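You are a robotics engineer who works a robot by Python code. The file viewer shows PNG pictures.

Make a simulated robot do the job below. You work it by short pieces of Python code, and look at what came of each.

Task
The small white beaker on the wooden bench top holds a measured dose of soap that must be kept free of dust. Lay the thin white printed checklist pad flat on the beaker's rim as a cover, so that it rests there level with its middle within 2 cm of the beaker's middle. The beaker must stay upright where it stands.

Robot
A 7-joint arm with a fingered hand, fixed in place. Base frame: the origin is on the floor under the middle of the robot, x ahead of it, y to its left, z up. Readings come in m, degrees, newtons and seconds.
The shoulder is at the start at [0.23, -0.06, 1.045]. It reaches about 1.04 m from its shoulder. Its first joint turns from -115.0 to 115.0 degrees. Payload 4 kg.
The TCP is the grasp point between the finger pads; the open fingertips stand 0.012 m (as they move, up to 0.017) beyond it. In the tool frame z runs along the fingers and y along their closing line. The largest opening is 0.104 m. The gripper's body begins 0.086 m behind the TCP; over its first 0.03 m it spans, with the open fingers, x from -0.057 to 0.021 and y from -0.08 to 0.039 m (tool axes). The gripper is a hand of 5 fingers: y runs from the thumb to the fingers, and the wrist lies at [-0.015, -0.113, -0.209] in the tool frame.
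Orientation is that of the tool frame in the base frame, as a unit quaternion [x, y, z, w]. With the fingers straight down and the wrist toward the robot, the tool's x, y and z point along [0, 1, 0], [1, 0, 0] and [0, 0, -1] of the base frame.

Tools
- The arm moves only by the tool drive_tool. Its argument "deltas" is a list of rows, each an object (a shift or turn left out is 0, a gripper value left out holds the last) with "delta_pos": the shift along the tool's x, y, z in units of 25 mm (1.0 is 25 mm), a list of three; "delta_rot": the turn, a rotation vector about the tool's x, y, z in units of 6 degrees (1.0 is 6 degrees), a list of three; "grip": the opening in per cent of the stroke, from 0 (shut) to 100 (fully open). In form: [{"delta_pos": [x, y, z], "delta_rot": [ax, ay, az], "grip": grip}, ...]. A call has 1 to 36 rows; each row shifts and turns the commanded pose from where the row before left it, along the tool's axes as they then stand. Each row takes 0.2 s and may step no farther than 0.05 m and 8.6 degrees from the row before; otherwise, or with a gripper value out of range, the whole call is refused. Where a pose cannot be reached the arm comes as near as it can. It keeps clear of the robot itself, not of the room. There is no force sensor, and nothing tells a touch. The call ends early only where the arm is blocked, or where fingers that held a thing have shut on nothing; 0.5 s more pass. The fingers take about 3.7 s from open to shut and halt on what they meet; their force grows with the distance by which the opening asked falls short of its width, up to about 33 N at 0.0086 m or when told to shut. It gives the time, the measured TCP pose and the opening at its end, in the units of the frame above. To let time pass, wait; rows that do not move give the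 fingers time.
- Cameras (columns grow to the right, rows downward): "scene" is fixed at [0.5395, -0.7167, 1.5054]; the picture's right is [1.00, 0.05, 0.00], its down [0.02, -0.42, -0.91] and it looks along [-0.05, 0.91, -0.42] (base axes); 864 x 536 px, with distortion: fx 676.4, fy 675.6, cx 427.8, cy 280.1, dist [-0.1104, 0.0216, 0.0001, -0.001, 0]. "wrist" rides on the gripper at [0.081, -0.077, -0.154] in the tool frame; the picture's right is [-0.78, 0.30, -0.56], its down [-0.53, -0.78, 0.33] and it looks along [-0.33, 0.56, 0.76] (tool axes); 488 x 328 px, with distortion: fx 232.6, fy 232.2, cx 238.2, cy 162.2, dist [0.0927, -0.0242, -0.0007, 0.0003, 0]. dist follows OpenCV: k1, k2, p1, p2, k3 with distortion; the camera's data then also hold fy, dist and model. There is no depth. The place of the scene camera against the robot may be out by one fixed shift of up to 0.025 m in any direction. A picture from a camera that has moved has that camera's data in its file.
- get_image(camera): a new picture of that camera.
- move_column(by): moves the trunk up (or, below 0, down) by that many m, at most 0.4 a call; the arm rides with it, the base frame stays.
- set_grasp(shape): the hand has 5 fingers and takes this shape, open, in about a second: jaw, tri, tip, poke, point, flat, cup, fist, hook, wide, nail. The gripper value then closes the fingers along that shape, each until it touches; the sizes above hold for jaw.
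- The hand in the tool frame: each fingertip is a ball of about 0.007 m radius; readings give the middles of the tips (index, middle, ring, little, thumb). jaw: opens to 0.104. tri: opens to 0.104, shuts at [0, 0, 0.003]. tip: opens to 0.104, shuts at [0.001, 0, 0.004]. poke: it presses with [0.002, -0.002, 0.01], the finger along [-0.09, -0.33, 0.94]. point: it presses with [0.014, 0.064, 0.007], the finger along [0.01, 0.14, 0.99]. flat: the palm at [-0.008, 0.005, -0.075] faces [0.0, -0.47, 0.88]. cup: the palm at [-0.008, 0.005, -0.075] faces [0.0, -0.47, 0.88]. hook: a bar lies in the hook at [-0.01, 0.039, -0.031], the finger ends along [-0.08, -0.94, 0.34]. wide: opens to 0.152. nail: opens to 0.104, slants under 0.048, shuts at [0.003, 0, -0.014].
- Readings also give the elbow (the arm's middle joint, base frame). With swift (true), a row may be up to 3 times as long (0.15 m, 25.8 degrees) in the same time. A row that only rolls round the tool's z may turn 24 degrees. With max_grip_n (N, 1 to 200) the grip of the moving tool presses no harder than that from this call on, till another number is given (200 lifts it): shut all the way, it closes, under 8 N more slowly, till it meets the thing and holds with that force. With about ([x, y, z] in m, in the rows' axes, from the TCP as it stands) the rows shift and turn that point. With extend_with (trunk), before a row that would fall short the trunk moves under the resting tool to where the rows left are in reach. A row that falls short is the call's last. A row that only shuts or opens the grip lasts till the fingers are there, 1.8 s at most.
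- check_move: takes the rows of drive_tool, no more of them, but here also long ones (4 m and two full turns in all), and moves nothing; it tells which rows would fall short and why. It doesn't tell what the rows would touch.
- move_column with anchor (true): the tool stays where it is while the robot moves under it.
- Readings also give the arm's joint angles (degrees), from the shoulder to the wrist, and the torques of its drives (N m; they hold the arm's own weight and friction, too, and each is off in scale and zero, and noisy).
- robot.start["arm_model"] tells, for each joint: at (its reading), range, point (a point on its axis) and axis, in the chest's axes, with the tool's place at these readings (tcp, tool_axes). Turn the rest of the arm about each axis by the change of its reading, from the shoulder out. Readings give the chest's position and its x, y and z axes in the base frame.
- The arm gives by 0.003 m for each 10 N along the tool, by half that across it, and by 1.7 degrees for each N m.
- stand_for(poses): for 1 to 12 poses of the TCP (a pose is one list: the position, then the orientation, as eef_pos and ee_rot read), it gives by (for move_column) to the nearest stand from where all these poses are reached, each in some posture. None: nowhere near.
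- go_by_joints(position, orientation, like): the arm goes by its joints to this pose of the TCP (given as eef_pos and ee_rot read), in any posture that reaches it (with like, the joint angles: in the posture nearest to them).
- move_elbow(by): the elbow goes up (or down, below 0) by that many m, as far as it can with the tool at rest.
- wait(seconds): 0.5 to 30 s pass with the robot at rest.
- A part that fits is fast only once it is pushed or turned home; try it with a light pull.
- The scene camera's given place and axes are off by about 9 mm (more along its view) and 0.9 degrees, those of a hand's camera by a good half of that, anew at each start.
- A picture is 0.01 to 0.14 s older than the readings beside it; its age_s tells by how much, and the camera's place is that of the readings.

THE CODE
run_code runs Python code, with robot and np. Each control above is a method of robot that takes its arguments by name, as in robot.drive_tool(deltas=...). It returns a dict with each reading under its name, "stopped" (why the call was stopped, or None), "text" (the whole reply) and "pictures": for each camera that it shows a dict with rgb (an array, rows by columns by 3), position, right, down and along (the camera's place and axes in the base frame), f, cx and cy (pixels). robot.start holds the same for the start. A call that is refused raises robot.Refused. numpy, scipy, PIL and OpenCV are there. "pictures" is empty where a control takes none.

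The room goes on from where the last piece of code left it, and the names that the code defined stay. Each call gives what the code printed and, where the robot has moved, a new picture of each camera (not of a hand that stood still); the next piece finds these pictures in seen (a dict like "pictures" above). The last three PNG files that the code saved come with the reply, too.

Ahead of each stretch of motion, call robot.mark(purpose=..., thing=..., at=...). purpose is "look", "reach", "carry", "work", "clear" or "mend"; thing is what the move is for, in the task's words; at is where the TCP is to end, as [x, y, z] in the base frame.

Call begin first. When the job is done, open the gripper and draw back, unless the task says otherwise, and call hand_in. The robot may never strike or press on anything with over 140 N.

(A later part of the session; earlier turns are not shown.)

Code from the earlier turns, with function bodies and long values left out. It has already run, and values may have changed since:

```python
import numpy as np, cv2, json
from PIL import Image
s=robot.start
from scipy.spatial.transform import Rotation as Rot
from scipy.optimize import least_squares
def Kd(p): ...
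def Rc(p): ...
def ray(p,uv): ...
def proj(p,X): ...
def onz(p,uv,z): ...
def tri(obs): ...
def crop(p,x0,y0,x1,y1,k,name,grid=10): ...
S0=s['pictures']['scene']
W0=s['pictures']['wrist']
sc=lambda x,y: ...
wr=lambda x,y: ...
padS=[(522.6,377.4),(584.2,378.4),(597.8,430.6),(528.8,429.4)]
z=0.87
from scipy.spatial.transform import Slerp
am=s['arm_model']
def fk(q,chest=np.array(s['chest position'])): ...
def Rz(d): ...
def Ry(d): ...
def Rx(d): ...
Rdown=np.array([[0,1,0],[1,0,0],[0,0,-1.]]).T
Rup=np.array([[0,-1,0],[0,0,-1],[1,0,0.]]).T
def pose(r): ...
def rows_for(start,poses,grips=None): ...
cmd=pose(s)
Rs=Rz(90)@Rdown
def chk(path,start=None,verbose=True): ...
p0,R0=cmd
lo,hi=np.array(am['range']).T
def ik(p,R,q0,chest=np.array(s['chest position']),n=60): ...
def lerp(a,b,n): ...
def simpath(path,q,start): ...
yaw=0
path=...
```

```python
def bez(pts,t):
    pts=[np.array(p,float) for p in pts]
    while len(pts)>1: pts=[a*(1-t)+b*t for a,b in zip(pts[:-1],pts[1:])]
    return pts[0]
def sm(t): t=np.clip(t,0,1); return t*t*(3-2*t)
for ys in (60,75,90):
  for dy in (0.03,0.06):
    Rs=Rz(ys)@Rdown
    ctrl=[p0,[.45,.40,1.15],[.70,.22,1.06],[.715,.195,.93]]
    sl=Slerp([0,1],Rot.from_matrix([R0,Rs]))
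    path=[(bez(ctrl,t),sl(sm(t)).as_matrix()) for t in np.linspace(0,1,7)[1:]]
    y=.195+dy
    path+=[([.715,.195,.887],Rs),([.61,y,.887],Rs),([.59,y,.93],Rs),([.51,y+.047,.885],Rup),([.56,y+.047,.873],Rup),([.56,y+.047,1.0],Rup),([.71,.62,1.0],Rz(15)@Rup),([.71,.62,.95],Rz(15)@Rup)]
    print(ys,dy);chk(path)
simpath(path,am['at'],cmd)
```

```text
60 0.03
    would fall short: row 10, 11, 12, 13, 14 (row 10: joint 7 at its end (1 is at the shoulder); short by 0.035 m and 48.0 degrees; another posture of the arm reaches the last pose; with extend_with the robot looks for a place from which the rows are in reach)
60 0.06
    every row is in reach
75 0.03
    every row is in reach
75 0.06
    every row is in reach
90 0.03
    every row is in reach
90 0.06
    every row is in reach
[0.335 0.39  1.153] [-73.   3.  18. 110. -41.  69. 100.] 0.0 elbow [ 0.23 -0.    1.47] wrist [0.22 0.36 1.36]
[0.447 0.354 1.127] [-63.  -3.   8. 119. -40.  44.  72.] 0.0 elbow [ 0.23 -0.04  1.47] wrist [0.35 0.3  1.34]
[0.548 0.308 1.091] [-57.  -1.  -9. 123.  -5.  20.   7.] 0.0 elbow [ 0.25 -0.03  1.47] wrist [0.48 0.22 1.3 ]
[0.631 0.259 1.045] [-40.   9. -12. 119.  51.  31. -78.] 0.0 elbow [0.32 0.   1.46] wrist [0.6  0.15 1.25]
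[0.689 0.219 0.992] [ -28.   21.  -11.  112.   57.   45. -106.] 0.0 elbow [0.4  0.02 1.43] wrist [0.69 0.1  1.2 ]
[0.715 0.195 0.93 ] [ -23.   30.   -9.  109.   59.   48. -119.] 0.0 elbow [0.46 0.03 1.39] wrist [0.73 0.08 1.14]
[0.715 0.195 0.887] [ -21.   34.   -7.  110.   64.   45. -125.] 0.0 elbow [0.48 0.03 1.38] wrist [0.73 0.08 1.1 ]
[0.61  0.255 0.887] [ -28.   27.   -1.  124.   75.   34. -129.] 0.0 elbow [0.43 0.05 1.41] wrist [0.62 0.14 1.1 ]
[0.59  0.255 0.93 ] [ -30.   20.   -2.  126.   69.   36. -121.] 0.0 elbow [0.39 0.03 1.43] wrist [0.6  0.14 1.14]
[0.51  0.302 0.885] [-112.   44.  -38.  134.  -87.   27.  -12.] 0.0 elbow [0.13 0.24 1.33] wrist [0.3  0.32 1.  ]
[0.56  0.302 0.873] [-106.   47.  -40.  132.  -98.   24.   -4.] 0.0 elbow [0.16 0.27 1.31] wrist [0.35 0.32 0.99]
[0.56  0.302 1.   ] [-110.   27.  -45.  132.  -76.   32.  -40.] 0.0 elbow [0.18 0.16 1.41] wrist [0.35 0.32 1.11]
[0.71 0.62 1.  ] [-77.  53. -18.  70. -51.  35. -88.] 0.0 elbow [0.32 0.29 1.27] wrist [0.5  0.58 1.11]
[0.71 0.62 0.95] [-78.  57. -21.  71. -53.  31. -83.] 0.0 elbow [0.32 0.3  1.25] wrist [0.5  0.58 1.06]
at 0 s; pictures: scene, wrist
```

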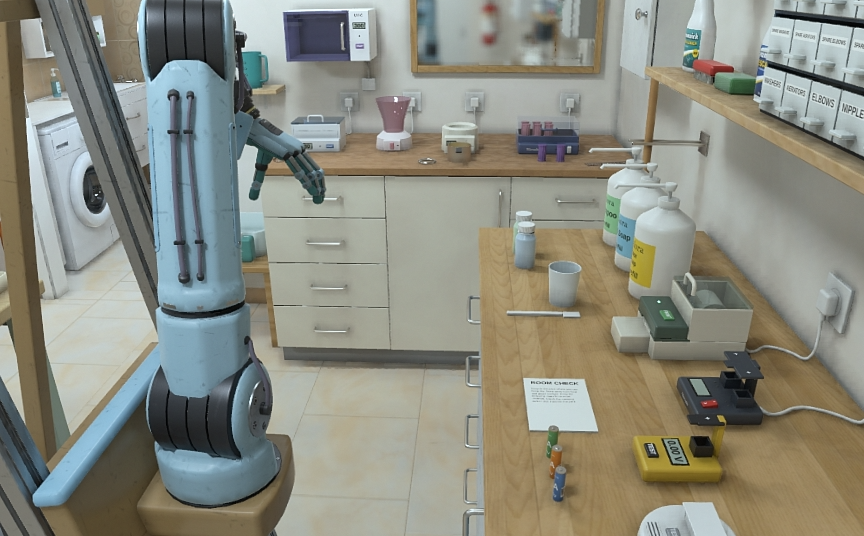

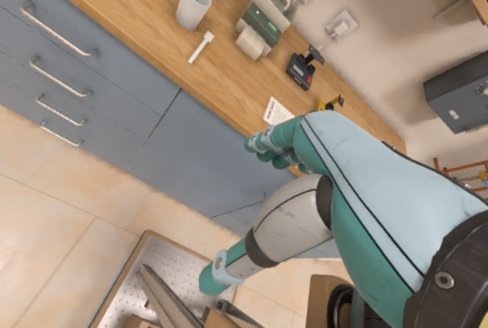

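```python
ax7=np.array([0,.6019,.7986]);ax7/=np.linalg.norm(ax7)
def roll_interp(Ra,Rb,t,sign=-1):
    # swing of the flange axis plus a roll about it, in a chosen sense
    a,b=Ra@ax7,Rb@ax7
    c=np.cross(a,b);ang=np.arctan2(np.linalg.norm(c),a@b);w=c/np.linalg.norm(c)*ang
    Rr=(Rot.from_rotvec(w).as_matrix()@Ra).T@Rb
    th=Rot.from_matrix(Rr).as_rotvec()@ax7
    if th*sign<0: th+=sign*2*np.pi
    return Rot.from_rotvec(w*t).as_matrix()@Ra@Rot.from_rotvec(ax7*th*t).as_matrix()
camT=R0.T@(W0['position']-p0);camR=R0.T@Rc(W0)
def wcam(p,R):
    M=R@camR; return dict(W0,position=np.array(p)+R@camT,right=M[:,0],down=M[:,1],along=M[:,2])
for ys in (0,10):
    dy=.06
    Rs=Rz(ys)@Rdown
    ctrl=[p0,[.45,.41,1.16],[.68,.24,1.06],[.70,.19,.93]]
    sl=Slerp([0,1],Rot.from_matrix([R0,Rs]))
    path=[(bez(ctrl,t),sl(sm(t*2)).as_matrix()) for t in np.linspace(0,1,7)[1:]]
    for pp in path: print(pp[0],proj(wcam(*pp),[[.755,.58,.95],[.65,.27,.873],[.755,.27,.873],[.755,.12,.873],[.65,.12,.873]]).round(0).tolist())
    y=.19+dy
    path+=[([.70,.19,.887],Rs),([.595,y,.887],Rs),([.585,y,.92],Rs)]
    c2=[[.585,y,.92],[.55,y+.02,.95],[.49,y+.05,.92],[.51,y+.05,.876]]
    path+=[(bez(c2,t),roll_interp(Rs,Rup,t)) for t in np.linspace(0,1,7)[1:]]
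    path+=[([.56,y+.05,.873],Rup),([.56,y+.05,1.0],Rup),([.71,.62,1.0],Rz(0)@Rup),([.71,.62,.95],Rz(0)@Rup)]
    print(ys,dy);chk(path)
    simpath(path,am['at'],cmd)
```

```text
[0.3333 0.3944 1.1562] [[176.0, 10.0], [251.0, 143.0], [260.0, 116.0], [296.0, 145.0], [290.0, 172.0]]
[0.4418 0.3627 1.1314] [[138.0, 11.0], [234.0, 165.0], [247.0, 133.0], [289.0, 164.0], [281.0, 197.0]]
[0.5386 0.3181 1.0947] [[74.0, -8.0], [210.0, 187.0], [228.0, 145.0], [279.0, 181.0], [269.0, 223.0]]
[0.6177 0.2691 1.0477] [[-38.0, -62.0], [177.0, 208.0], [205.0, 153.0], [270.0, 196.0], [256.0, 251.0]]
[0.6735 0.2236 0.9922] [[-96.0, -88.0], [135.0, 226.0], [179.0, 151.0], [264.0, 205.0], [244.0, 278.0]]
[0.7  0.19 0.93] [[10247.0, 8299.0], [90.0, 229.0], [161.0, 129.0], [271.0, 201.0], [247.0, 298.0]]
0 0.06
    every row is in reach
[0.333 0.394 1.156] [-74.   5.  18. 107. -40.  75. 105.] 0.0 elbow [0.24 0.01 1.46] wrist [0.22 0.38 1.37]
[0.442 0.363 1.131] [-66.   3.  11. 112. -42.  62.  96.] 0.0 elbow [0.25 0.   1.47] wrist [0.33 0.35 1.34]
[0.539 0.318 1.095] [-58.   4.   4. 117. -45.  49.  89.] 0.0 elbow [0.26 0.   1.46] wrist [0.43 0.3  1.3 ]
[0.618 0.269 1.048] [-50.   8.  -2. 120. -50.  36.  86.] 0.0 elbow [0.29 0.02 1.46] wrist [0.5  0.25 1.26]
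[0.673 0.224 0.992] [-46.  14.  -8. 123. -59.  24.  89.] 0.0 elbow [0.33 0.04 1.45] wrist [0.56 0.21 1.2 ]
[0.7  0.19 0.93] [-48.  21. -18. 126. -80.  13. 110.] 0.0 elbow [0.36 0.07 1.43] wrist [0.59 0.18 1.14]
[0.7   0.19  0.887] [ -48.   26.  -17.  127. -106.   13.  138.] 0.0 elbow [0.39 0.1  1.41] wrist [0.59 0.18 1.1 ]
[0.595 0.25  0.887] [-60.  23. -13. 134. -93.  23. 138.] 0.0 elbow [0.33 0.11 1.42] wrist [0.48 0.24 1.1 ]
[0.585 0.25  0.92 ] [-61.  18. -11. 134. -81.  25. 125.] 0.0 elbow [0.32 0.08 1.44] wrist [0.47 0.24 1.13]
[0.566 0.261 0.93 ] [-63.  17.  -7. 132. -79.  30.  97.] 0.0 elbow [0.31 0.08 1.44] wrist [0.44 0.27 1.14]
[0.546 0.272 0.932] [-66.  19.  -4. 131. -80.  36.  73.] 0.0 elbow [0.3  0.1  1.43] wrist [0.41 0.29 1.13]
[0.527 0.282 0.926] [-70.  23.  -1. 131. -82.  42.  51.] 0.0 elbow [0.3  0.13 1.42] wrist [0.37 0.32 1.1 ]
[0.513 0.291 0.914] [-74.  27.   1. 131. -85.  46.  31.] 0.0 elbow [0.29 0.16 1.4 ] wrist [0.34 0.33 1.07]
[0.506 0.298 0.897] [-76.  32.   2. 133. -89.  50.  10.] 0.0 elbow [0.29 0.19 1.38] wrist [0.31 0.33 1.03]
[0.51  0.3   0.876] [-78.  38.   1. 135. -95.  52. -10.] 0.0 elbow [0.29 0.22 1.36] wrist [0.3  0.32 0.99]
[0.56  0.3   0.873] [ -74.   39.   -2.  132. -101.   49.  -11.] 0.0 elbow [0.31 0.22 1.35] wrist [0.35 0.32 0.99]
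[0.56 0.3  1.  ] [-74.  20.  -2. 132. -85.  49. -35.] 0.0 elbow [0.28 0.12 1.43] wrist [0.35 0.32 1.11]
[0.71 0.62 1.  ] [-67.  59.   4.  54. -63.  61. -81.] 0.0 elbow [0.38 0.3  1.23] wrist [0.5  0.64 1.11]
[0.71 0.62 0.95] [-67.  63.   3.  55. -65.  59. -77.] 0.0 elbow [0.38 0.31 1.2 ] wrist [0.5  0.64 1.06]
[0.3333 0.3944 1.1562] [[185.0, 16.0], [254.0, 147.0], [265.0, 121.0], [300.0, 151.0], [293.0, 178.0]]
[0.4418 0.3627 1.1314] [[166.0, 23.0], [241.0, 176.0], [257.0, 146.0], [297.0, 181.0], [286.0, 214.0]]
[0.5386 0.3181 1.0947] [[122.0, 4.0], [216.0, 196.0], [240.0, 159.0], [287.0, 203.0], [271.0, 244.0]]
[0.6177 0.2691 1.0477] [[37.0, -52.0], [181.0, 210.0], [216.0, 161.0], [275.0, 214.0], [253.0, 268.0]]
[0.6735 0.2236 0.9922] [[-76.0, -153.0], [136.0, 217.0], [191.0, 153.0], [267.0, 220.0], [237.0, 292.0]]
[0.7  0.19 0.93] [[496.0, 444.0], [94.0, 206.0], [176.0, 127.0], [274.0, 214.0], [236.0, 309.0]]
10 0.06
    every row is in reach
[0.333 0.394 1.156] [-74.   4.  18. 107. -40.  73. 103.] 0.0 elbow [0.24 0.01 1.47] wrist [0.22 0.37 1.37]
[0.442 0.363 1.131] [-65.   1.  11. 114. -42.  57.  90.] 0.0 elbow [ 0.24 -0.01  1.47] wrist [0.33 0.33 1.34]
[0.539 0.318 1.095] [-57.   2.   3. 119. -44.  41.  79.] 0.0 elbow [ 0.26 -0.01  1.47] wrist [0.43 0.28 1.3 ]
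[0.618 0.269 1.048] [-49.   7.  -3. 122. -48.  28.  75.] 0.0 elbow [0.29 0.01 1.46] wrist [0.51 0.23 1.26]
[0.673 0.224 0.992] [-45.  13. -10. 124. -57.  16.  78.] 0.0 elbow [0.33 0.03 1.45] wrist [0.56 0.19 1.2 ]
[0.7  0.19 0.93] [-71.  27. -49. 127. -79.  -7. 104.] 0.0 elbow [0.33 0.14 1.41] wrist [0.59 0.16 1.14]
[0.7   0.19  0.887] [-76.  39. -57. 128. -62. -18.  93.] 0.0 elbow [0.33 0.21 1.36] wrist [0.59 0.16 1.1 ]
[0.595 0.25  0.887] [-97.  37. -61. 135. -52. -10.  95.] 0.0 elbow [0.23 0.21 1.37] wrist [0.49 0.22 1.1 ]
[0.585 0.25  0.92 ] [-99.  28. -59. 136. -55.  -2.  95.] 0.0 elbow [0.23 0.16 1.41] wrist [0.48 0.22 1.13]
[0.566 0.261 0.93 ] [-104.   27.  -58.  134.  -67.    6.   82.] 0.0 elbow [0.21 0.15 1.41] wrist [0.45 0.25 1.14]
[0.546 0.272 0.932] [-106.   26.  -51.  133.  -73.   15.   65.] 0.0 elbow [0.2  0.15 1.41] wrist [0.41 0.28 1.13]
[0.527 0.282 0.926] [-107.   28.  -45.  133.  -76.   21.   46.] 0.0 elbow [0.19 0.17 1.4 ] wrist [0.37 0.31 1.1 ]
[0.513 0.291 0.914] [-108.   33.  -40.  133.  -79.   25.   27.] 0.0 elbow [0.17 0.19 1.39] wrist [0.33 0.32 1.07]
[0.506 0.298 0.897] [-109.   38.  -36.  133.  -83.   28.    9.] 0.0 elbow [0.16 0.22 1.36] wrist [0.31 0.32 1.03]
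[0.51  0.3   0.876] [-109.   44.  -35.  135.  -89.   29.   -9.] 0.0 elbow [0.15 0.25 1.33] wrist [0.3  0.32 0.99]
[0.56  0.3   0.873] [-104.   46.  -37.  132.  -99.   26.   -4.] 0.0 elbow [0.18 0.26 1.32] wrist [0.35 0.32 0.99]
[0.56 0.3  1.  ] [-108.   26.  -42.  132.  -78.   33.  -39.] 0.0 elbow [0.19 0.15 1.41] wrist [0.35 0.32 1.11]
[0.71 0.62 1.  ] [-76.  60. -18.  54. -43.  54. -88.] 0.0 elbow [0.33 0.31 1.22] wrist [0.5  0.64 1.11]
[0.71 0.62 0.95] [-77.  64. -19.  55. -44.  51. -84.] 0.0 elbow [0.33 0.32 1.2 ] wrist [0.5  0.64 1.06]
at 0 s; pictures: scene, wrist
```

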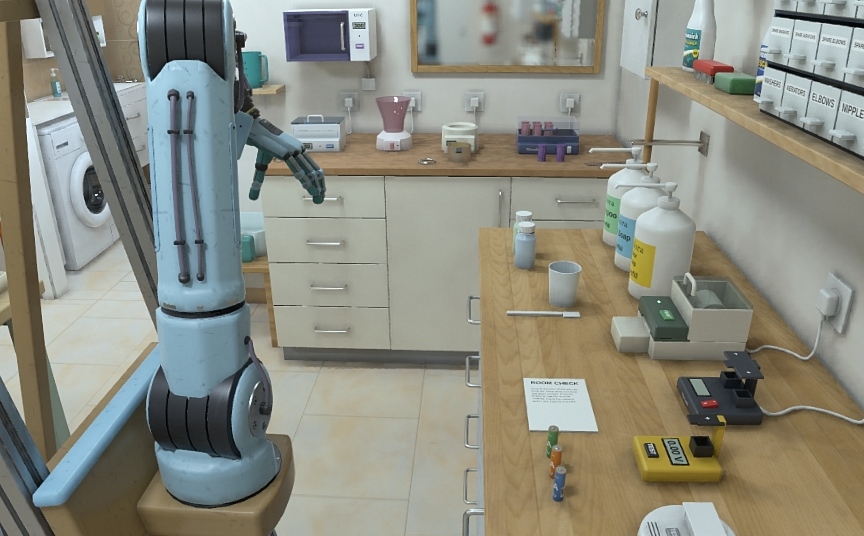

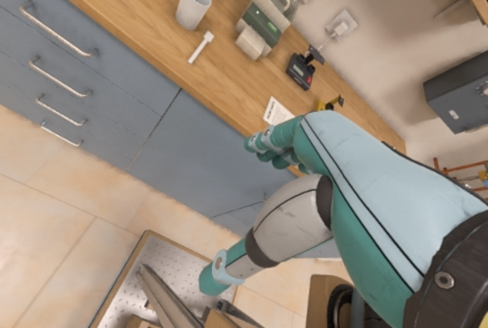

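```python
LOG=[];PICS={'0':dict(S=S0,W=W0,r=s)}
def show(r):
    p,R=pose(r)
    print('t',r['time_s'],'stop',r['stopped'],'pos',p,'err mm',((p-cmd[0])*1e3).round(1),'rot err',np.degrees(Rot.from_matrix(R@cmd[1].T).as_rotvec()).round(2),'w',r['grip_width'])
    print('  q',r['joint angles'],'tau',r['joint torques'],'chest',r['chest position']);print('  tips',r['fingertips'])
def drive(poses,grips=None,quiet=False,**kw):
    global cmd
    r=robot.drive_tool(deltas=rows_for(cmd,poses,grips),**kw)
    cmd=(np.array(poses[-1][0],float),poses[-1][1]);LOG.append((cmd,r))
    if not quiet: show(r)
    return r
def snap(name,r):
    a=robot.get_image(camera='scene');b=robot.get_image(camera='wrist')
    PICS[name]=dict(S=a['pictures']['scene'],W=b['pictures']['wrist'],r=r)
robot.mark(purpose='reach',thing='checklist pad',at=[0.70,0.195,0.888])
r=robot.set_grasp(shape='tri');show(r)
ctrl=[p0,[.45,.42,1.17],[.68,.25,1.07],[.70,.195,.93]]
Rs=Rdown
n=10
ts=[0.33*sm(i/n) for i in range(1,n+1)]
r=drive([(bez(ctrl,t),Rs) for t in ts],[100-5*i for i in range(1,n+1)])
print(r['text'],r['pictures'].keys())
snap('1',r)
```

```text
t 0.9 stop None pos [0.2189 0.405  1.167 ] err mm [ 0.2 -0.2 -0.2] rot err [0. 0. 0.] w 0.1021
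  q [-83.5, 8.4, 24.8, 101.1, -38.4, 86.1, 116.4] tau [0.27, -10.59, 0.75, -9.94, -1.05, 0.14, 0.18] chest [0.229, 0.0007, 1.0445]
  tips [[0.0085, 0.0574, 0.0036], [-0.0087, 0.0589, 0.0043], [-0.0244, -0.0072, -0.0521], [-0.0371, -0.008, -0.0553], [0.0001, -0.0595, 0.0013]]
t 4.3 stop None pos [0.4379 0.3692 1.139 ] err mm [-1.9 -1.1  0.4] rot err [0. 0. 0.] w 0.0518
  q [-64.8, 3.6, 12.8, 110.8, -41.9, 63.7, 96.1] tau [-0.11, -9.75, 0.62, -10.36, -1.04, -0.16, 0.26] chest [0.2292, 0.0006, 1.0444]
  tips [[0.0079, 0.0329, 0.0043], [-0.0082, 0.0327, 0.0037], [-0.0252, -0.0069, -0.0548], [-0.0366, -0.0089, -0.0621], [-0.0004, -0.0333, 0.0028]]
time_s: 4.3
eef_pos: [0.4379, 0.3692, 1.139]
ee_rot: [0.707, 0.707, 0.0, 0.0]
grip_width: 0.0518
shape: tri
fingertips: [[0.0079, 0.0329, 0.0043], [-0.0082, 0.0327, 0.0037], [-0.0252, -0.0069, -0.0548], [-0.0366, -0.0089, -0.0621], [-0.0004, -0.0333, 0.0028]]
joint angles: [-64.8, 3.6, 12.8, 110.8, -41.9, 63.7, 96.1]
joint torques: [-0.11, -9.75, 0.62, -10.36, -1.04, -0.16, 0.26]
elbow: [0.2475, 0.0064, 1.4668]
joints allow a turn about the tool's z of: [120.0, -50.0]
trunk travel left (down, up): [-0.58, 0.33]
chest position: [0.2292, 0.0006, 1.0444]
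chest axes: [[1.0, 0.0, -0.0006], [0.0, 1.0, -0.0003], [0.0006, 0.0003, 1.0]] dict_keys([])
at 4 s; pictures: scene, wrist
```

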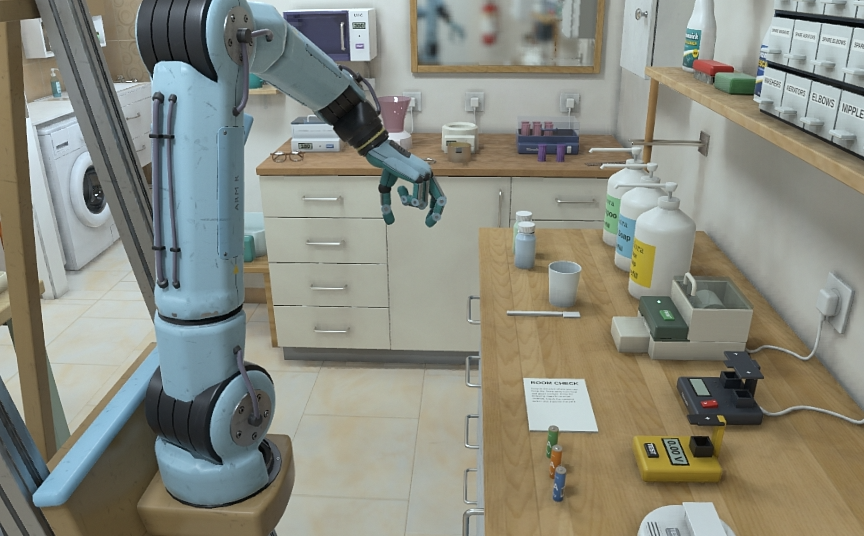

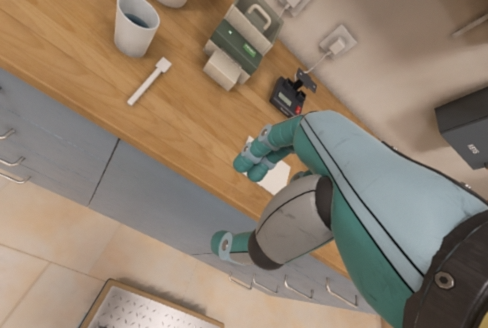

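```python
def tipsW(r):
    p,R=pose(r);return p+np.array(r['fingertips'])@R.T
def cropm(p,x0,y0,x1,y1,k,name,pts=(),circ=(),lines=(),grid=10):
    crop(p,x0,y0,x1,y1,k,name,grid);im=np.array(Image.open(name))
    T=lambda u:(int(round((u[0]-x0+.5)*k)),int(round((u[1]-y0+.5)*k)))
    for u in pts: cv2.drawMarker(im,T(u),(255,0,255),0,9,1)
    for u,rad in circ: cv2.circle(im,T(u),int(rad*k),(255,255,0),1)
    for L in lines: cv2.polylines(im,[np.array([T(u) for u in L])],False,(0,255,0),1)
    Image.fromarray(im).save(name)
def tipc(p,r):
    X=tipsW(r);return [(u,0.007*p['f']/((x-p['position'])@p['along'])) for u,x in zip(proj(p,X),X)]
P=PICS['1']
print({k:v for k,v in P['W'].items() if k!='rgb'}); print(wcam(*pose(P['r']))['position'])
cropm(P['S'],360,150,460,240,12,'a.png',circ=tipc(P['S'],P['r']))
cropm(P['W'],190,100,340,280,7,'b.png',circ=tipc(P['W'],P['r']))
crop(P['W'],100,0,310,125,7,'c.png')
```

```text
{'position': array([0.3628, 0.4533, 1.2916]), 'right': array([ 0.2977, -0.7762,  0.5557]), 'down': array([-0.7778, -0.5347, -0.3302]), 'along': array([ 0.5535, -0.334 , -0.763 ]), 'f': 232.6, 'cx': 238.2, 'cy': 162.2, 'fy': 232.2, 'dist': array([ 0.0927, -0.0242, -0.0007,  0.0003,  0.    ]), 'model': 'radial', 'age_s': 0.029}
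[0.3603 0.4504 1.2923]
at 4 s; pictures: a.png, b.png, c.png
```

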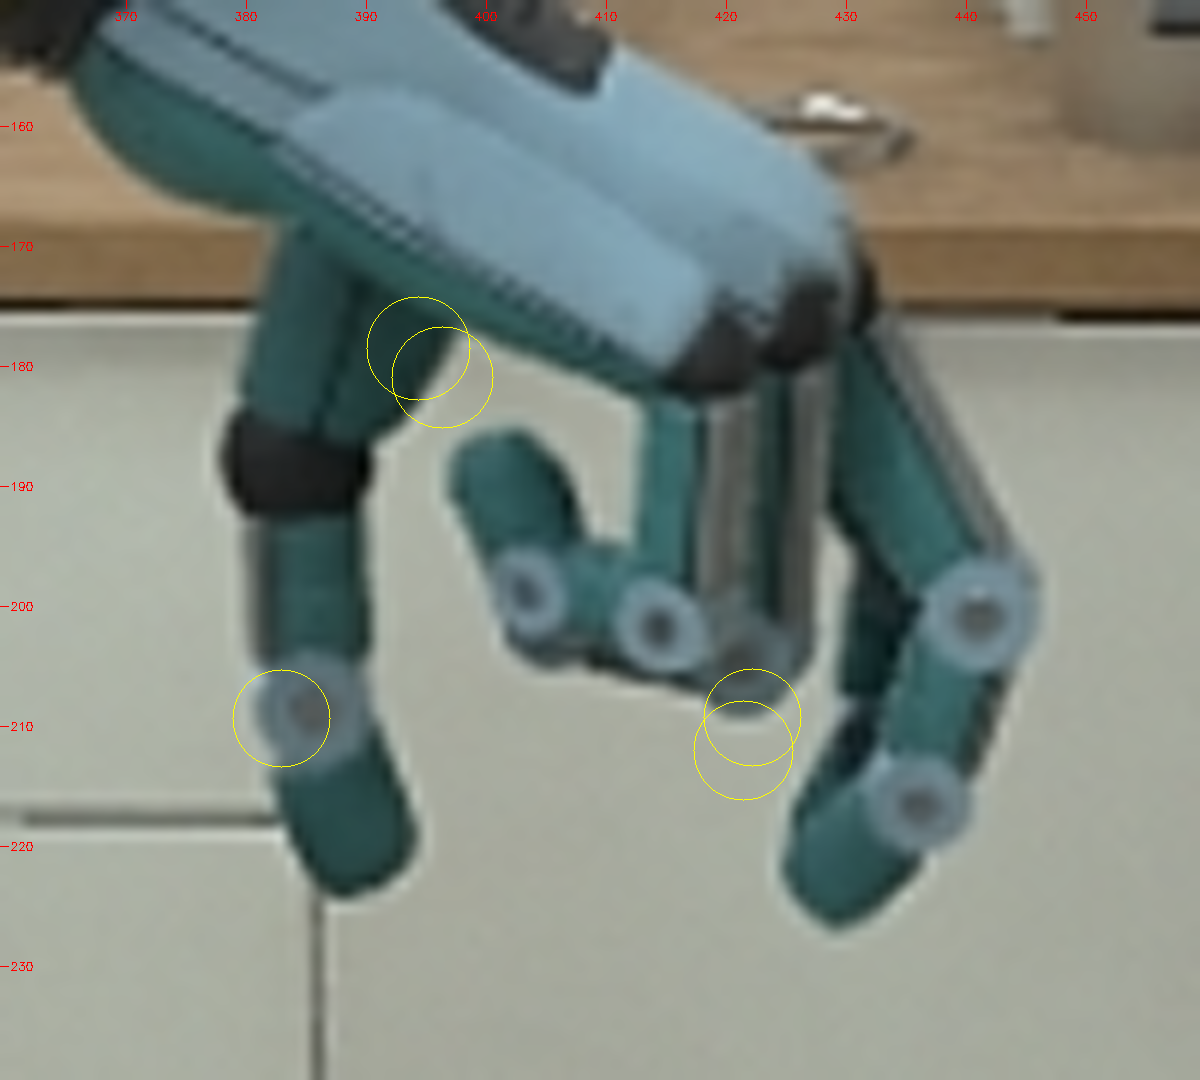

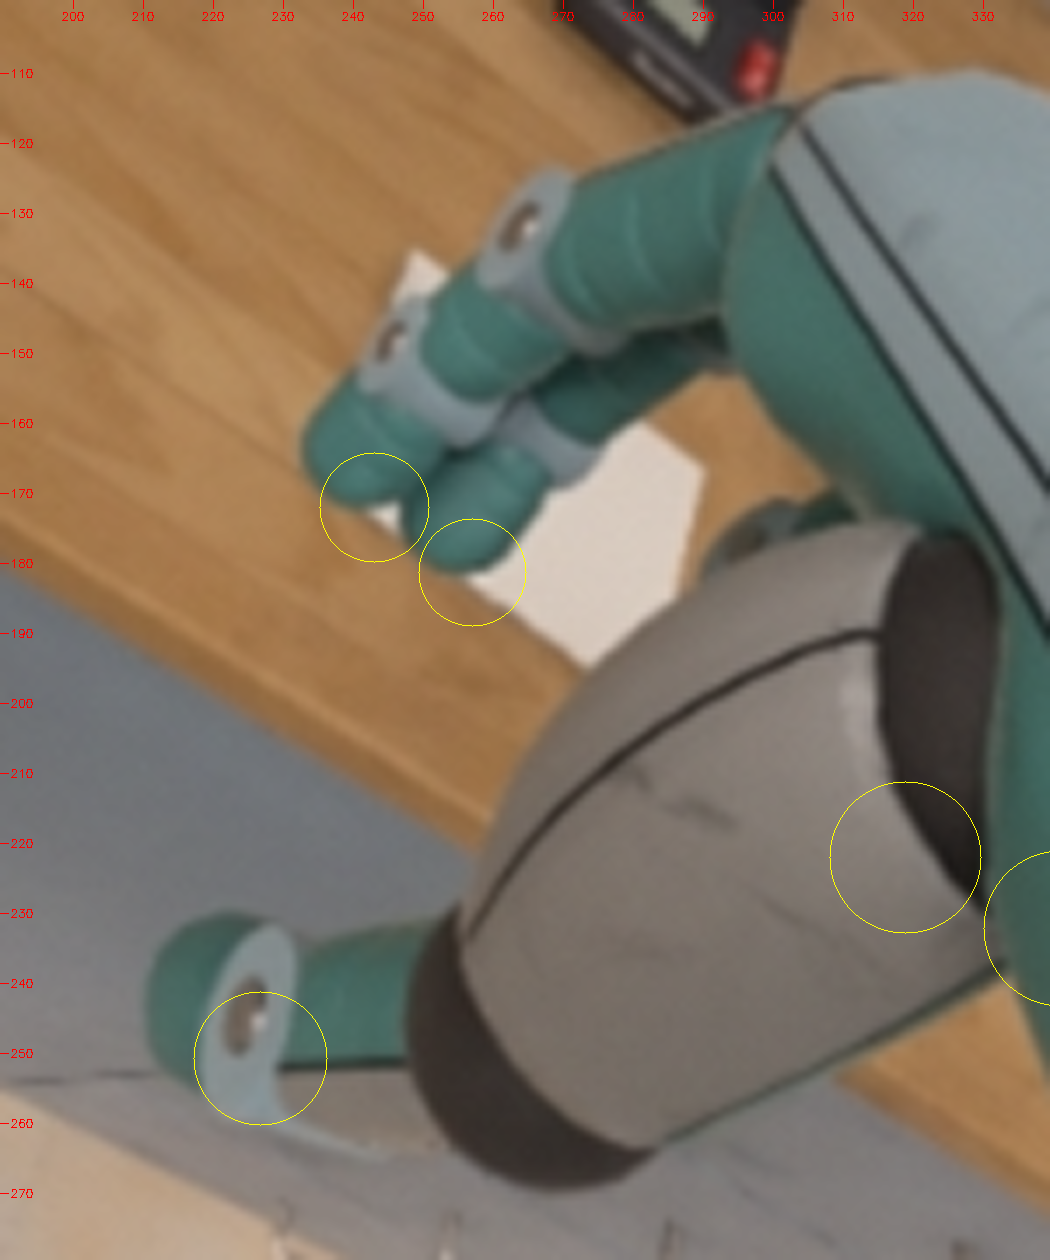

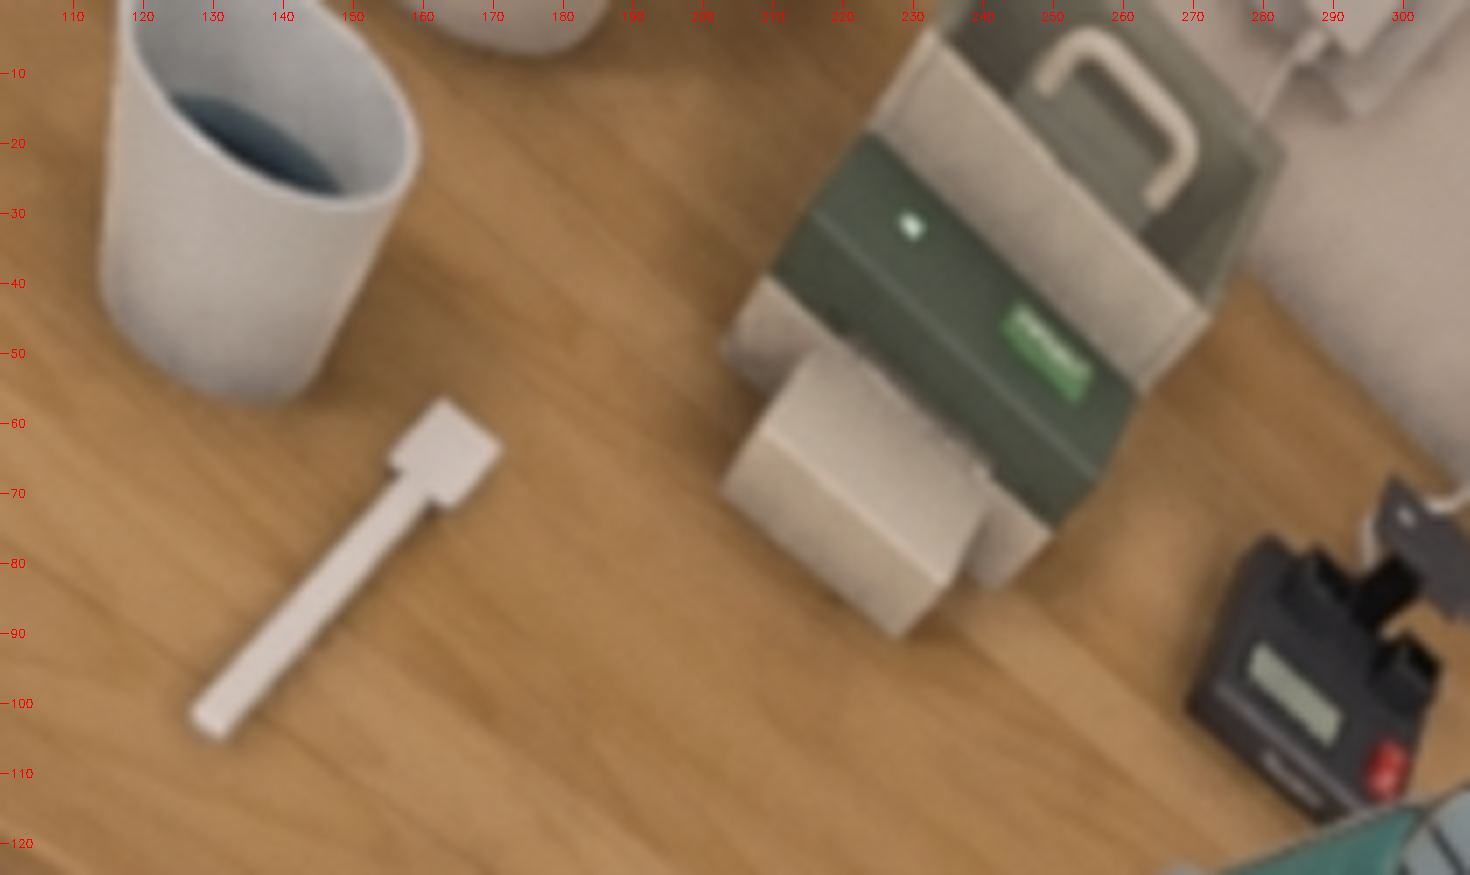

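```python
g=robot.get_image(camera='wrist');print(g['text']);print(g['pictures']['wrist']['position'],seen['wrist']['position'])
crop(S0,600,265,770,430,8,'a.png')
crop(S0,495,295,595,330,12,'b.png')
cropm(W0,190,115,300,305,7,'c.png',circ=tipc(W0,s))
a=np.array(Image.open('b.png'))
cropm(S0,240,165,340,215,12,'d.png',circ=tipc(S0,s))
Image.fromarray(np.vstack([a,np.array(Image.open('d.png'))])).save('b.png')
import os;os.remove('d.png')
```

```text
taken
[0.3628 0.4533 1.2916] [0.3628 0.4533 1.2916]
at 4 s; pictures: a.png, c.png, b.png
```

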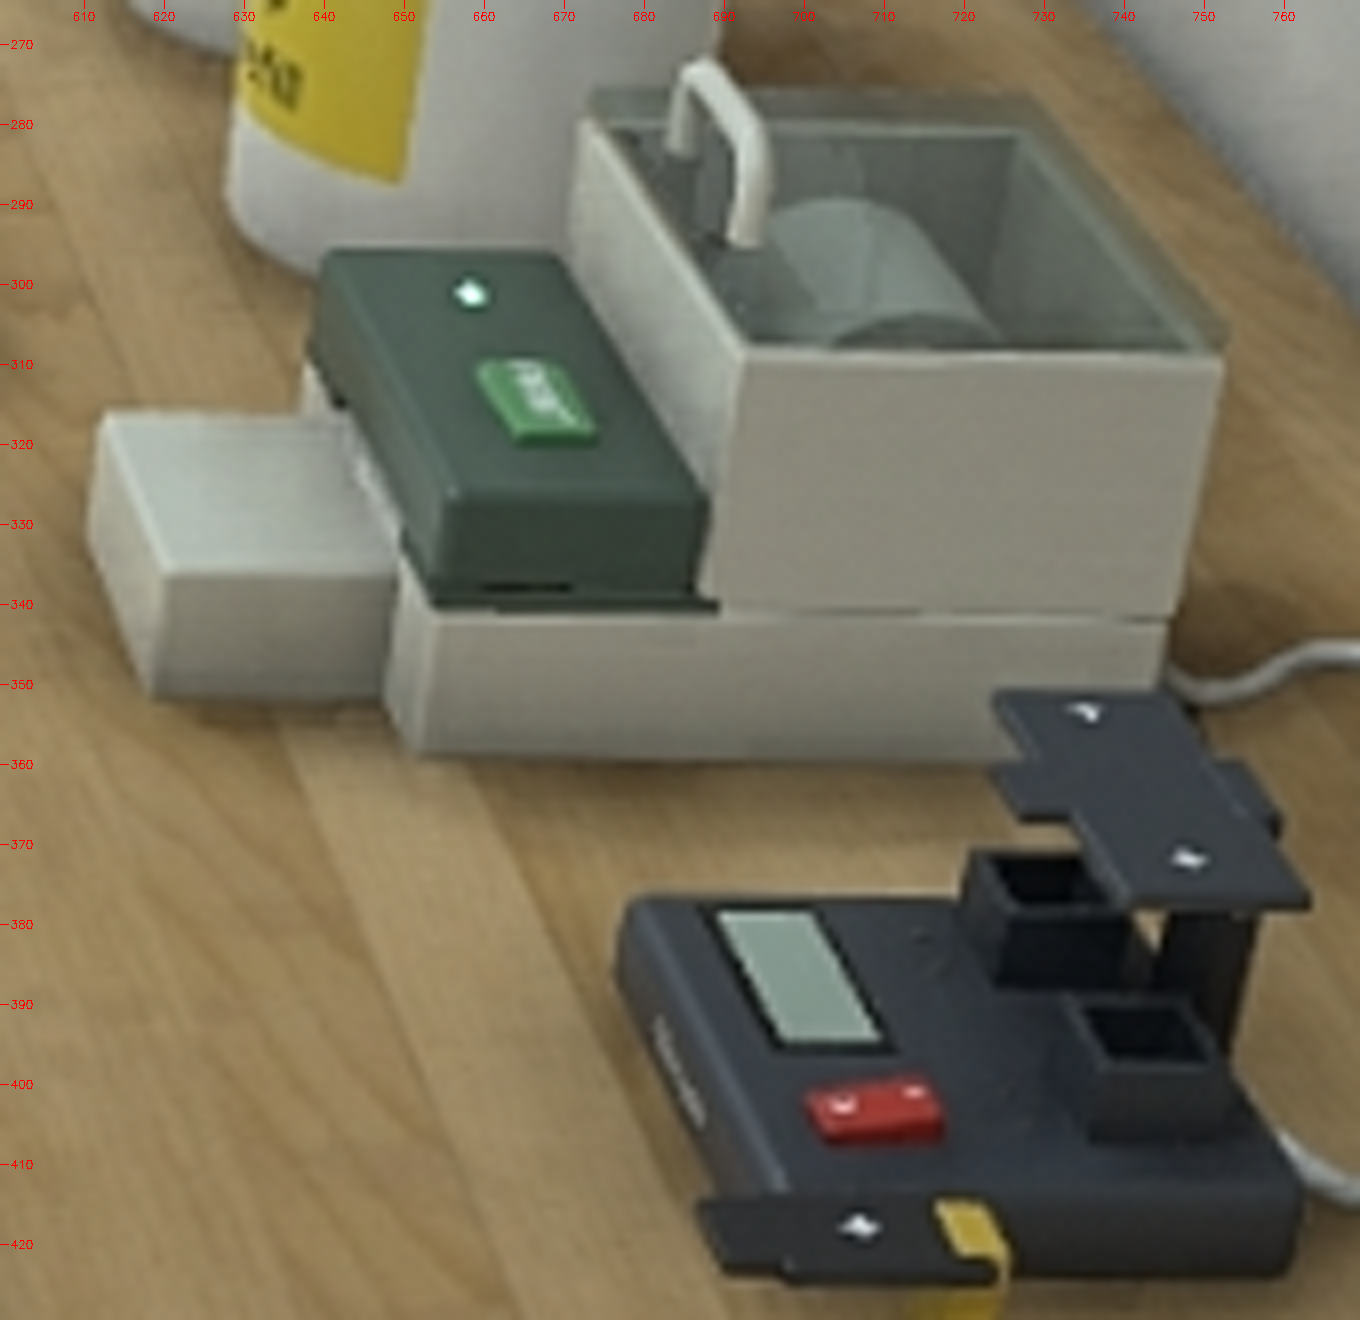

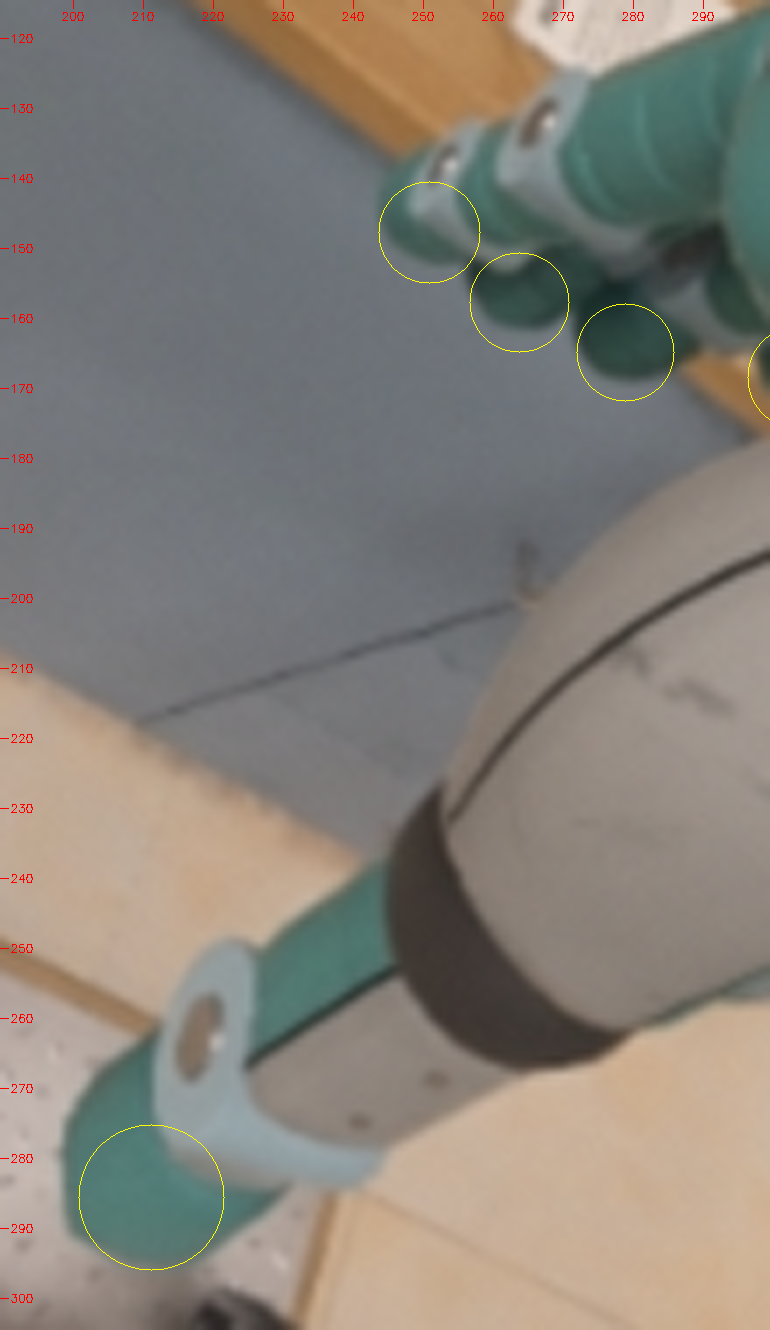

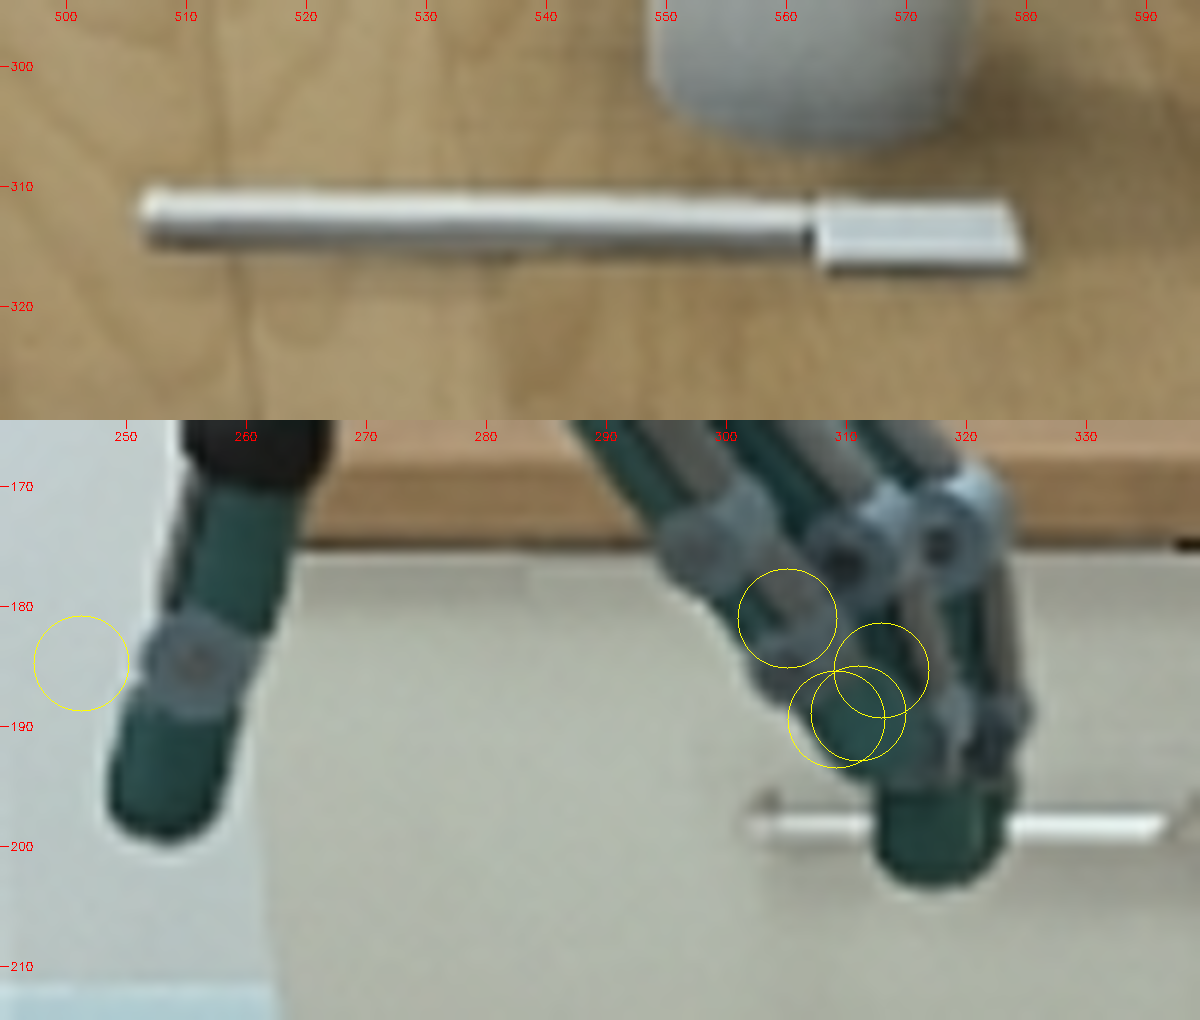

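```python
def tcp_from_cam(W):
    U,_,Vt=np.linalg.svd(Rc(W)@camR.T);R=U@Vt
    return W['position']-R@camT,R
cp=lambda x0,y0,k:(lambda X,Y:(x0+X/k-.5,y0+Y/k-.5))
a0=cp(160,0,8);a1=cp(100,0,7);b1=cp(190,100,7);sa=cp(600,265,8);sb=cp(495,295,12)
OBS={
'led':[('S',sa(471,293)),('0',a0(781,98)),('1',a1(911,226))],
'sp1':[('S',sb(1008,201)),('0',a0(386,244)),('1',a1(444,398))],
'sp2':[('S',sb(1026,263)),('0',a0(434,292)),('1',a1(503,450))],
'sp3':[('S',sb(812,201)),('0',a0(348,293)),('1',a1(390,457))],
'sp4':[('S',sb(821,263)),('0',a0(398,339)),('1',a1(450,508))],
'spe':[('S',sb(143,217)),('0',a0(235,502)),('1',a1(205,728))],
't1':[('S',sa(104,413)),('0',a0(650,285)),('1',a1(764,426))],
't2':[('S',sa(164,573)),('0',a0(808,430)),('1',a1(945,590))],
'feed':[('S',sa(537,397)),('0',a0(899,215)),('1',a1(1048,351))],
'lcd':[('S',sa(799,977)),('0',a0(1106,562)),('1',a1(1295,692))],
'box':[('S',sa(742,352)),('0',a0(1043,187)),('1',a1(1207,318))],
'plus':[('S',sa(1087,710)),('1',a1(1406,516))],
'pFL':[('S',padS[0]),('0',a0(824,946))],
'pFR':[('S',padS[1]),('0',a0(893,767)),('1',b1(413,248))],
'pNR':[('S',padS[2]),('1',b1(704,468))],
}
# fingertip sightings: (picture, camera, finger, pixel)
TIP=[('0','S',4,(253.2,195.3)),('0','S',2,(317.3,199.2)),('1','S',4,(389.3,219.5)),('1','S',1,(429.2,222.0)),
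     ('0','W',0,(251.3,144.7)),('0','W',1,(264.3,154.2)),('0','W',2,(279.5,161.5)),('0','W',4,(210.5,283)),
     ('1','W',0,(240.7,164)),('1','W',1,(254.7,173.5)),('1','W',4,(221,242.5))]
def corrS(x):
    M=Rot.from_rotvec(x[3:6]).as_matrix()@Rc(S0)
    return dict(S0,position=S0['position']+x[:3],right=M[:,0],down=M[:,1],along=M[:,2])
def corrW(W,x):
    p,R=tcp_from_cam(W);M=Rot.from_rotvec(R@x[9:12]).as_matrix()@Rc(W)
    return dict(W,position=W['position']+R@x[6:9],right=M[:,0],down=M[:,1],along=M[:,2])
def tipsP(n):
    p,R=tcp_from_cam(PICS[n]['W']);return p+np.array(PICS[n]['r']['fingertips'])@R.T
def BA(verbose=True):
    global XC,PTS
    names=[n for n in OBS if len(OBS[n])>1]
    cam0=lambda c:S0 if c=='S' else PICS[c]['W']
    X0=np.array([tri([(cam0(c),u) for c,u in OBS[n]])[0] for n in names])
    def res(x,det=False):
        cams={'S':corrS(x)};cams.update({k:corrW(v['W'],x) for k,v in PICS.items()})
        out=[];lab=[]
        for i,n in enumerate(names):
            for c,u in OBS[n]: out.append((proj(cams[c],x[12+3*i:15+3*i])[0]-u)/0.6);lab.append((n,c))
        for n,c,f,u in TIP:
            out.append((proj(cams['S' if c=='S' else n],tipsP(n)[f])[0]-u)/(0.8 if c=='S' else 1.2));lab.append(('tip',n,c,f))
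        if det: return lab,out
        return np.r_[np.concatenate(out),x[:3]/.015,x[3:6]/np.radians(.8),x[6:9]/.004,x[9:12]/np.radians(.5)]
    sol=least_squares(res,np.r_[np.zeros(12),X0.ravel()],x_scale=.01)
    XC=sol.x[:12];PTS={n:sol.x[12+3*i:15+3*i] for i,n in enumerate(names)}
    sd=np.sqrt(np.diag(np.linalg.inv(sol.jac.T@sol.jac)))
    print('S shift',XC[:3],'rot',np.degrees(XC[3:6]),'W shift',XC[6:9],'rot',np.degrees(XC[9:12]),'cost',sol.cost,len(sol.fun)-len(sol.x))
    for i,n in enumerate(names):print(n,PTS[n],(sd[12+3*i:15+3*i]*1e3).round(1))
    for l,o in zip(*res(sol.x,True)):
        if np.abs(o).max()>1.5:print('  res',l,o.round(1))
BA()
```

```text
S shift [-0.0003 -0.0044  0.0078] rot [0.5051 0.408  0.3524] W shift [-0.0042 -0.0026  0.0035] rot [-0.2283  0.0507 -0.7747] cost 14.978368227834364 61
led [0.9062 0.4489 0.9521] [3.2 2.1 3.3]
sp1 [0.7705 0.5306 0.8868] [2.8 2.4 3.6]
sp2 [0.7706 0.5097 0.8855] [2.7 2.3 3.5]
sp3 [0.7371 0.5306 0.8862] [2.6 2.4 3.5]
sp4 [0.7366 0.5102 0.8853] [2.5 2.3 3.4]
spe [0.622  0.5195 0.8861] [1.9 2.2 3.2]
t1 [0.8222 0.4517 0.9161] [2.7 2.1 3.3]
t2 [0.8219 0.3744 0.9153] [2.5 2.1 3.1]
feed [0.9061 0.3893 0.9543] [3.  2.  3.2]
lcd [0.9255 0.224  0.9059] [2.8 2.3 3.4]
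box [0.9375 0.3512 0.9853] [3.1 2.  3. ]
plus [0.9782 0.2345 0.9634] [3.1 2.3 3.2]
pFL [0.6389 0.2765 0.8844] [1.6 2.5 2.7]
pFR [0.7449 0.277  0.8845] [1.9 2.1 2.9]
pNR [0.7449 0.1306 0.8834] [1.8 2.4 3.1]
  res ('tip', '0', 'S', 2) [-2.   0.7]
  res ('tip', '1', 'S', 4) [ 1.5 -0.5]
  res ('tip', '1', 'W', 4) [ 1.6 -0.4]
at 4 s; pictures: none, as the robot has not moved
```

```python
robot.mark(purpose='reach',thing='checklist pad',at=[0.723,0.203,0.893])
Rs=Ry(1.0)@Rdown
print('finger-thumb dz',(Rs@np.array([0,.061,.0012]))[2])
c=[cmd[0],[.58,.30,1.09],[.723,.203,1.02],[.723,.203,.925]]
n=16
path=[(bez(c,sm(i/n)),Ry(1.0*sm(i/n))@Rdown) for i in range(1,n+1)]
print(max(np.linalg.norm(a[0]-b[0]) for a,b in zip(path,path[1:])))
if 'every row' in chk(path):
    r=drive(path,[45]+[None]*(n-1))
    snap('2',r)
    print(tcp_from_cam(PICS['2']['W']))
```

```text
finger-thumb dz -0.002264414026861964
0.04258617687200961
    every row is in reach
t 8.0 stop None pos [0.7224 0.2006 0.9246] err mm [-0.6 -2.4 -0.4] rot err [-0.24  0.05  0.08] w 0.0465
  q [-48.4, 24.1, -18.7, 121.5, -68.0, 12.3, 97.6] tau [-0.15, -14.28, -1.53, -8.07, -0.42, -0.36, 0.22] chest [0.2295, 0.0006, 1.0443]
  tips [[0.0094, 0.0308, 0.0041], [-0.0079, 0.0311, 0.0039], [-0.0252, -0.0069, -0.0548], [-0.0372, -0.0076, -0.0607], [-0.0002, -0.0316, 0.0036]]
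(array([0.7235, 0.2022, 0.9254]), array([[-0.003 ,  0.9999, -0.0142],
       [ 1.    ,  0.0029, -0.0016],
       [-0.0016, -0.0142, -0.9999]]))
at 8 s; pictures: scene, wrist
```

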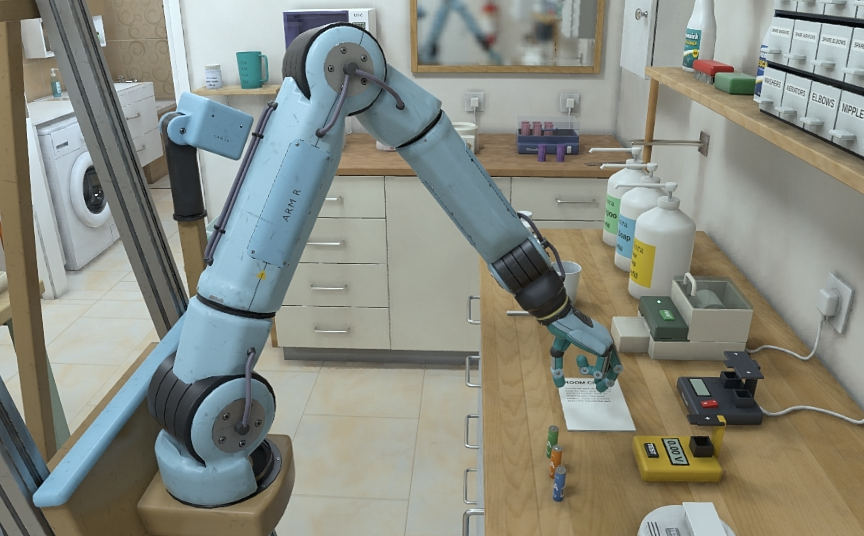

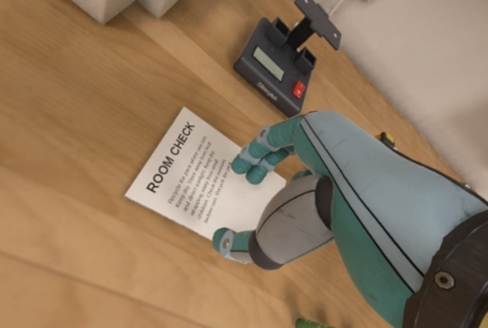

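```python
P=PICS['2']
g=robot.get_image(camera='scene')['pictures']['scene']
print('diff',np.abs(g['rgb'][360:440,510:650].astype(int)-P['S']['rgb'][360:440,510:650]).mean())
Sc=dict(corrS(XC),rgb=g['rgb']);Wc=corrW(P['W'],XC)
def tipc2(p,n):
    X=tipsP(n);return [(u,0.007*p['f']/((x-p['position'])@p['along'])) for u,x in zip(proj(p,X),X)]
cropm(Sc,535,345,645,445,12,'a.png',circ=tipc2(Sc,'2'))
cropm(Wc,110,90,300,280,7,'b.png',circ=tipc2(Wc,'2'))
cropm(Wc,60,0,350,130,5,'c.png',pts=proj(Wc,np.array([PTS[k] for k in ('lcd','plus','t2')])))
```

```text
diff 0.8316666666666667
at 8 s; pictures: a.png, b.png, c.png
```

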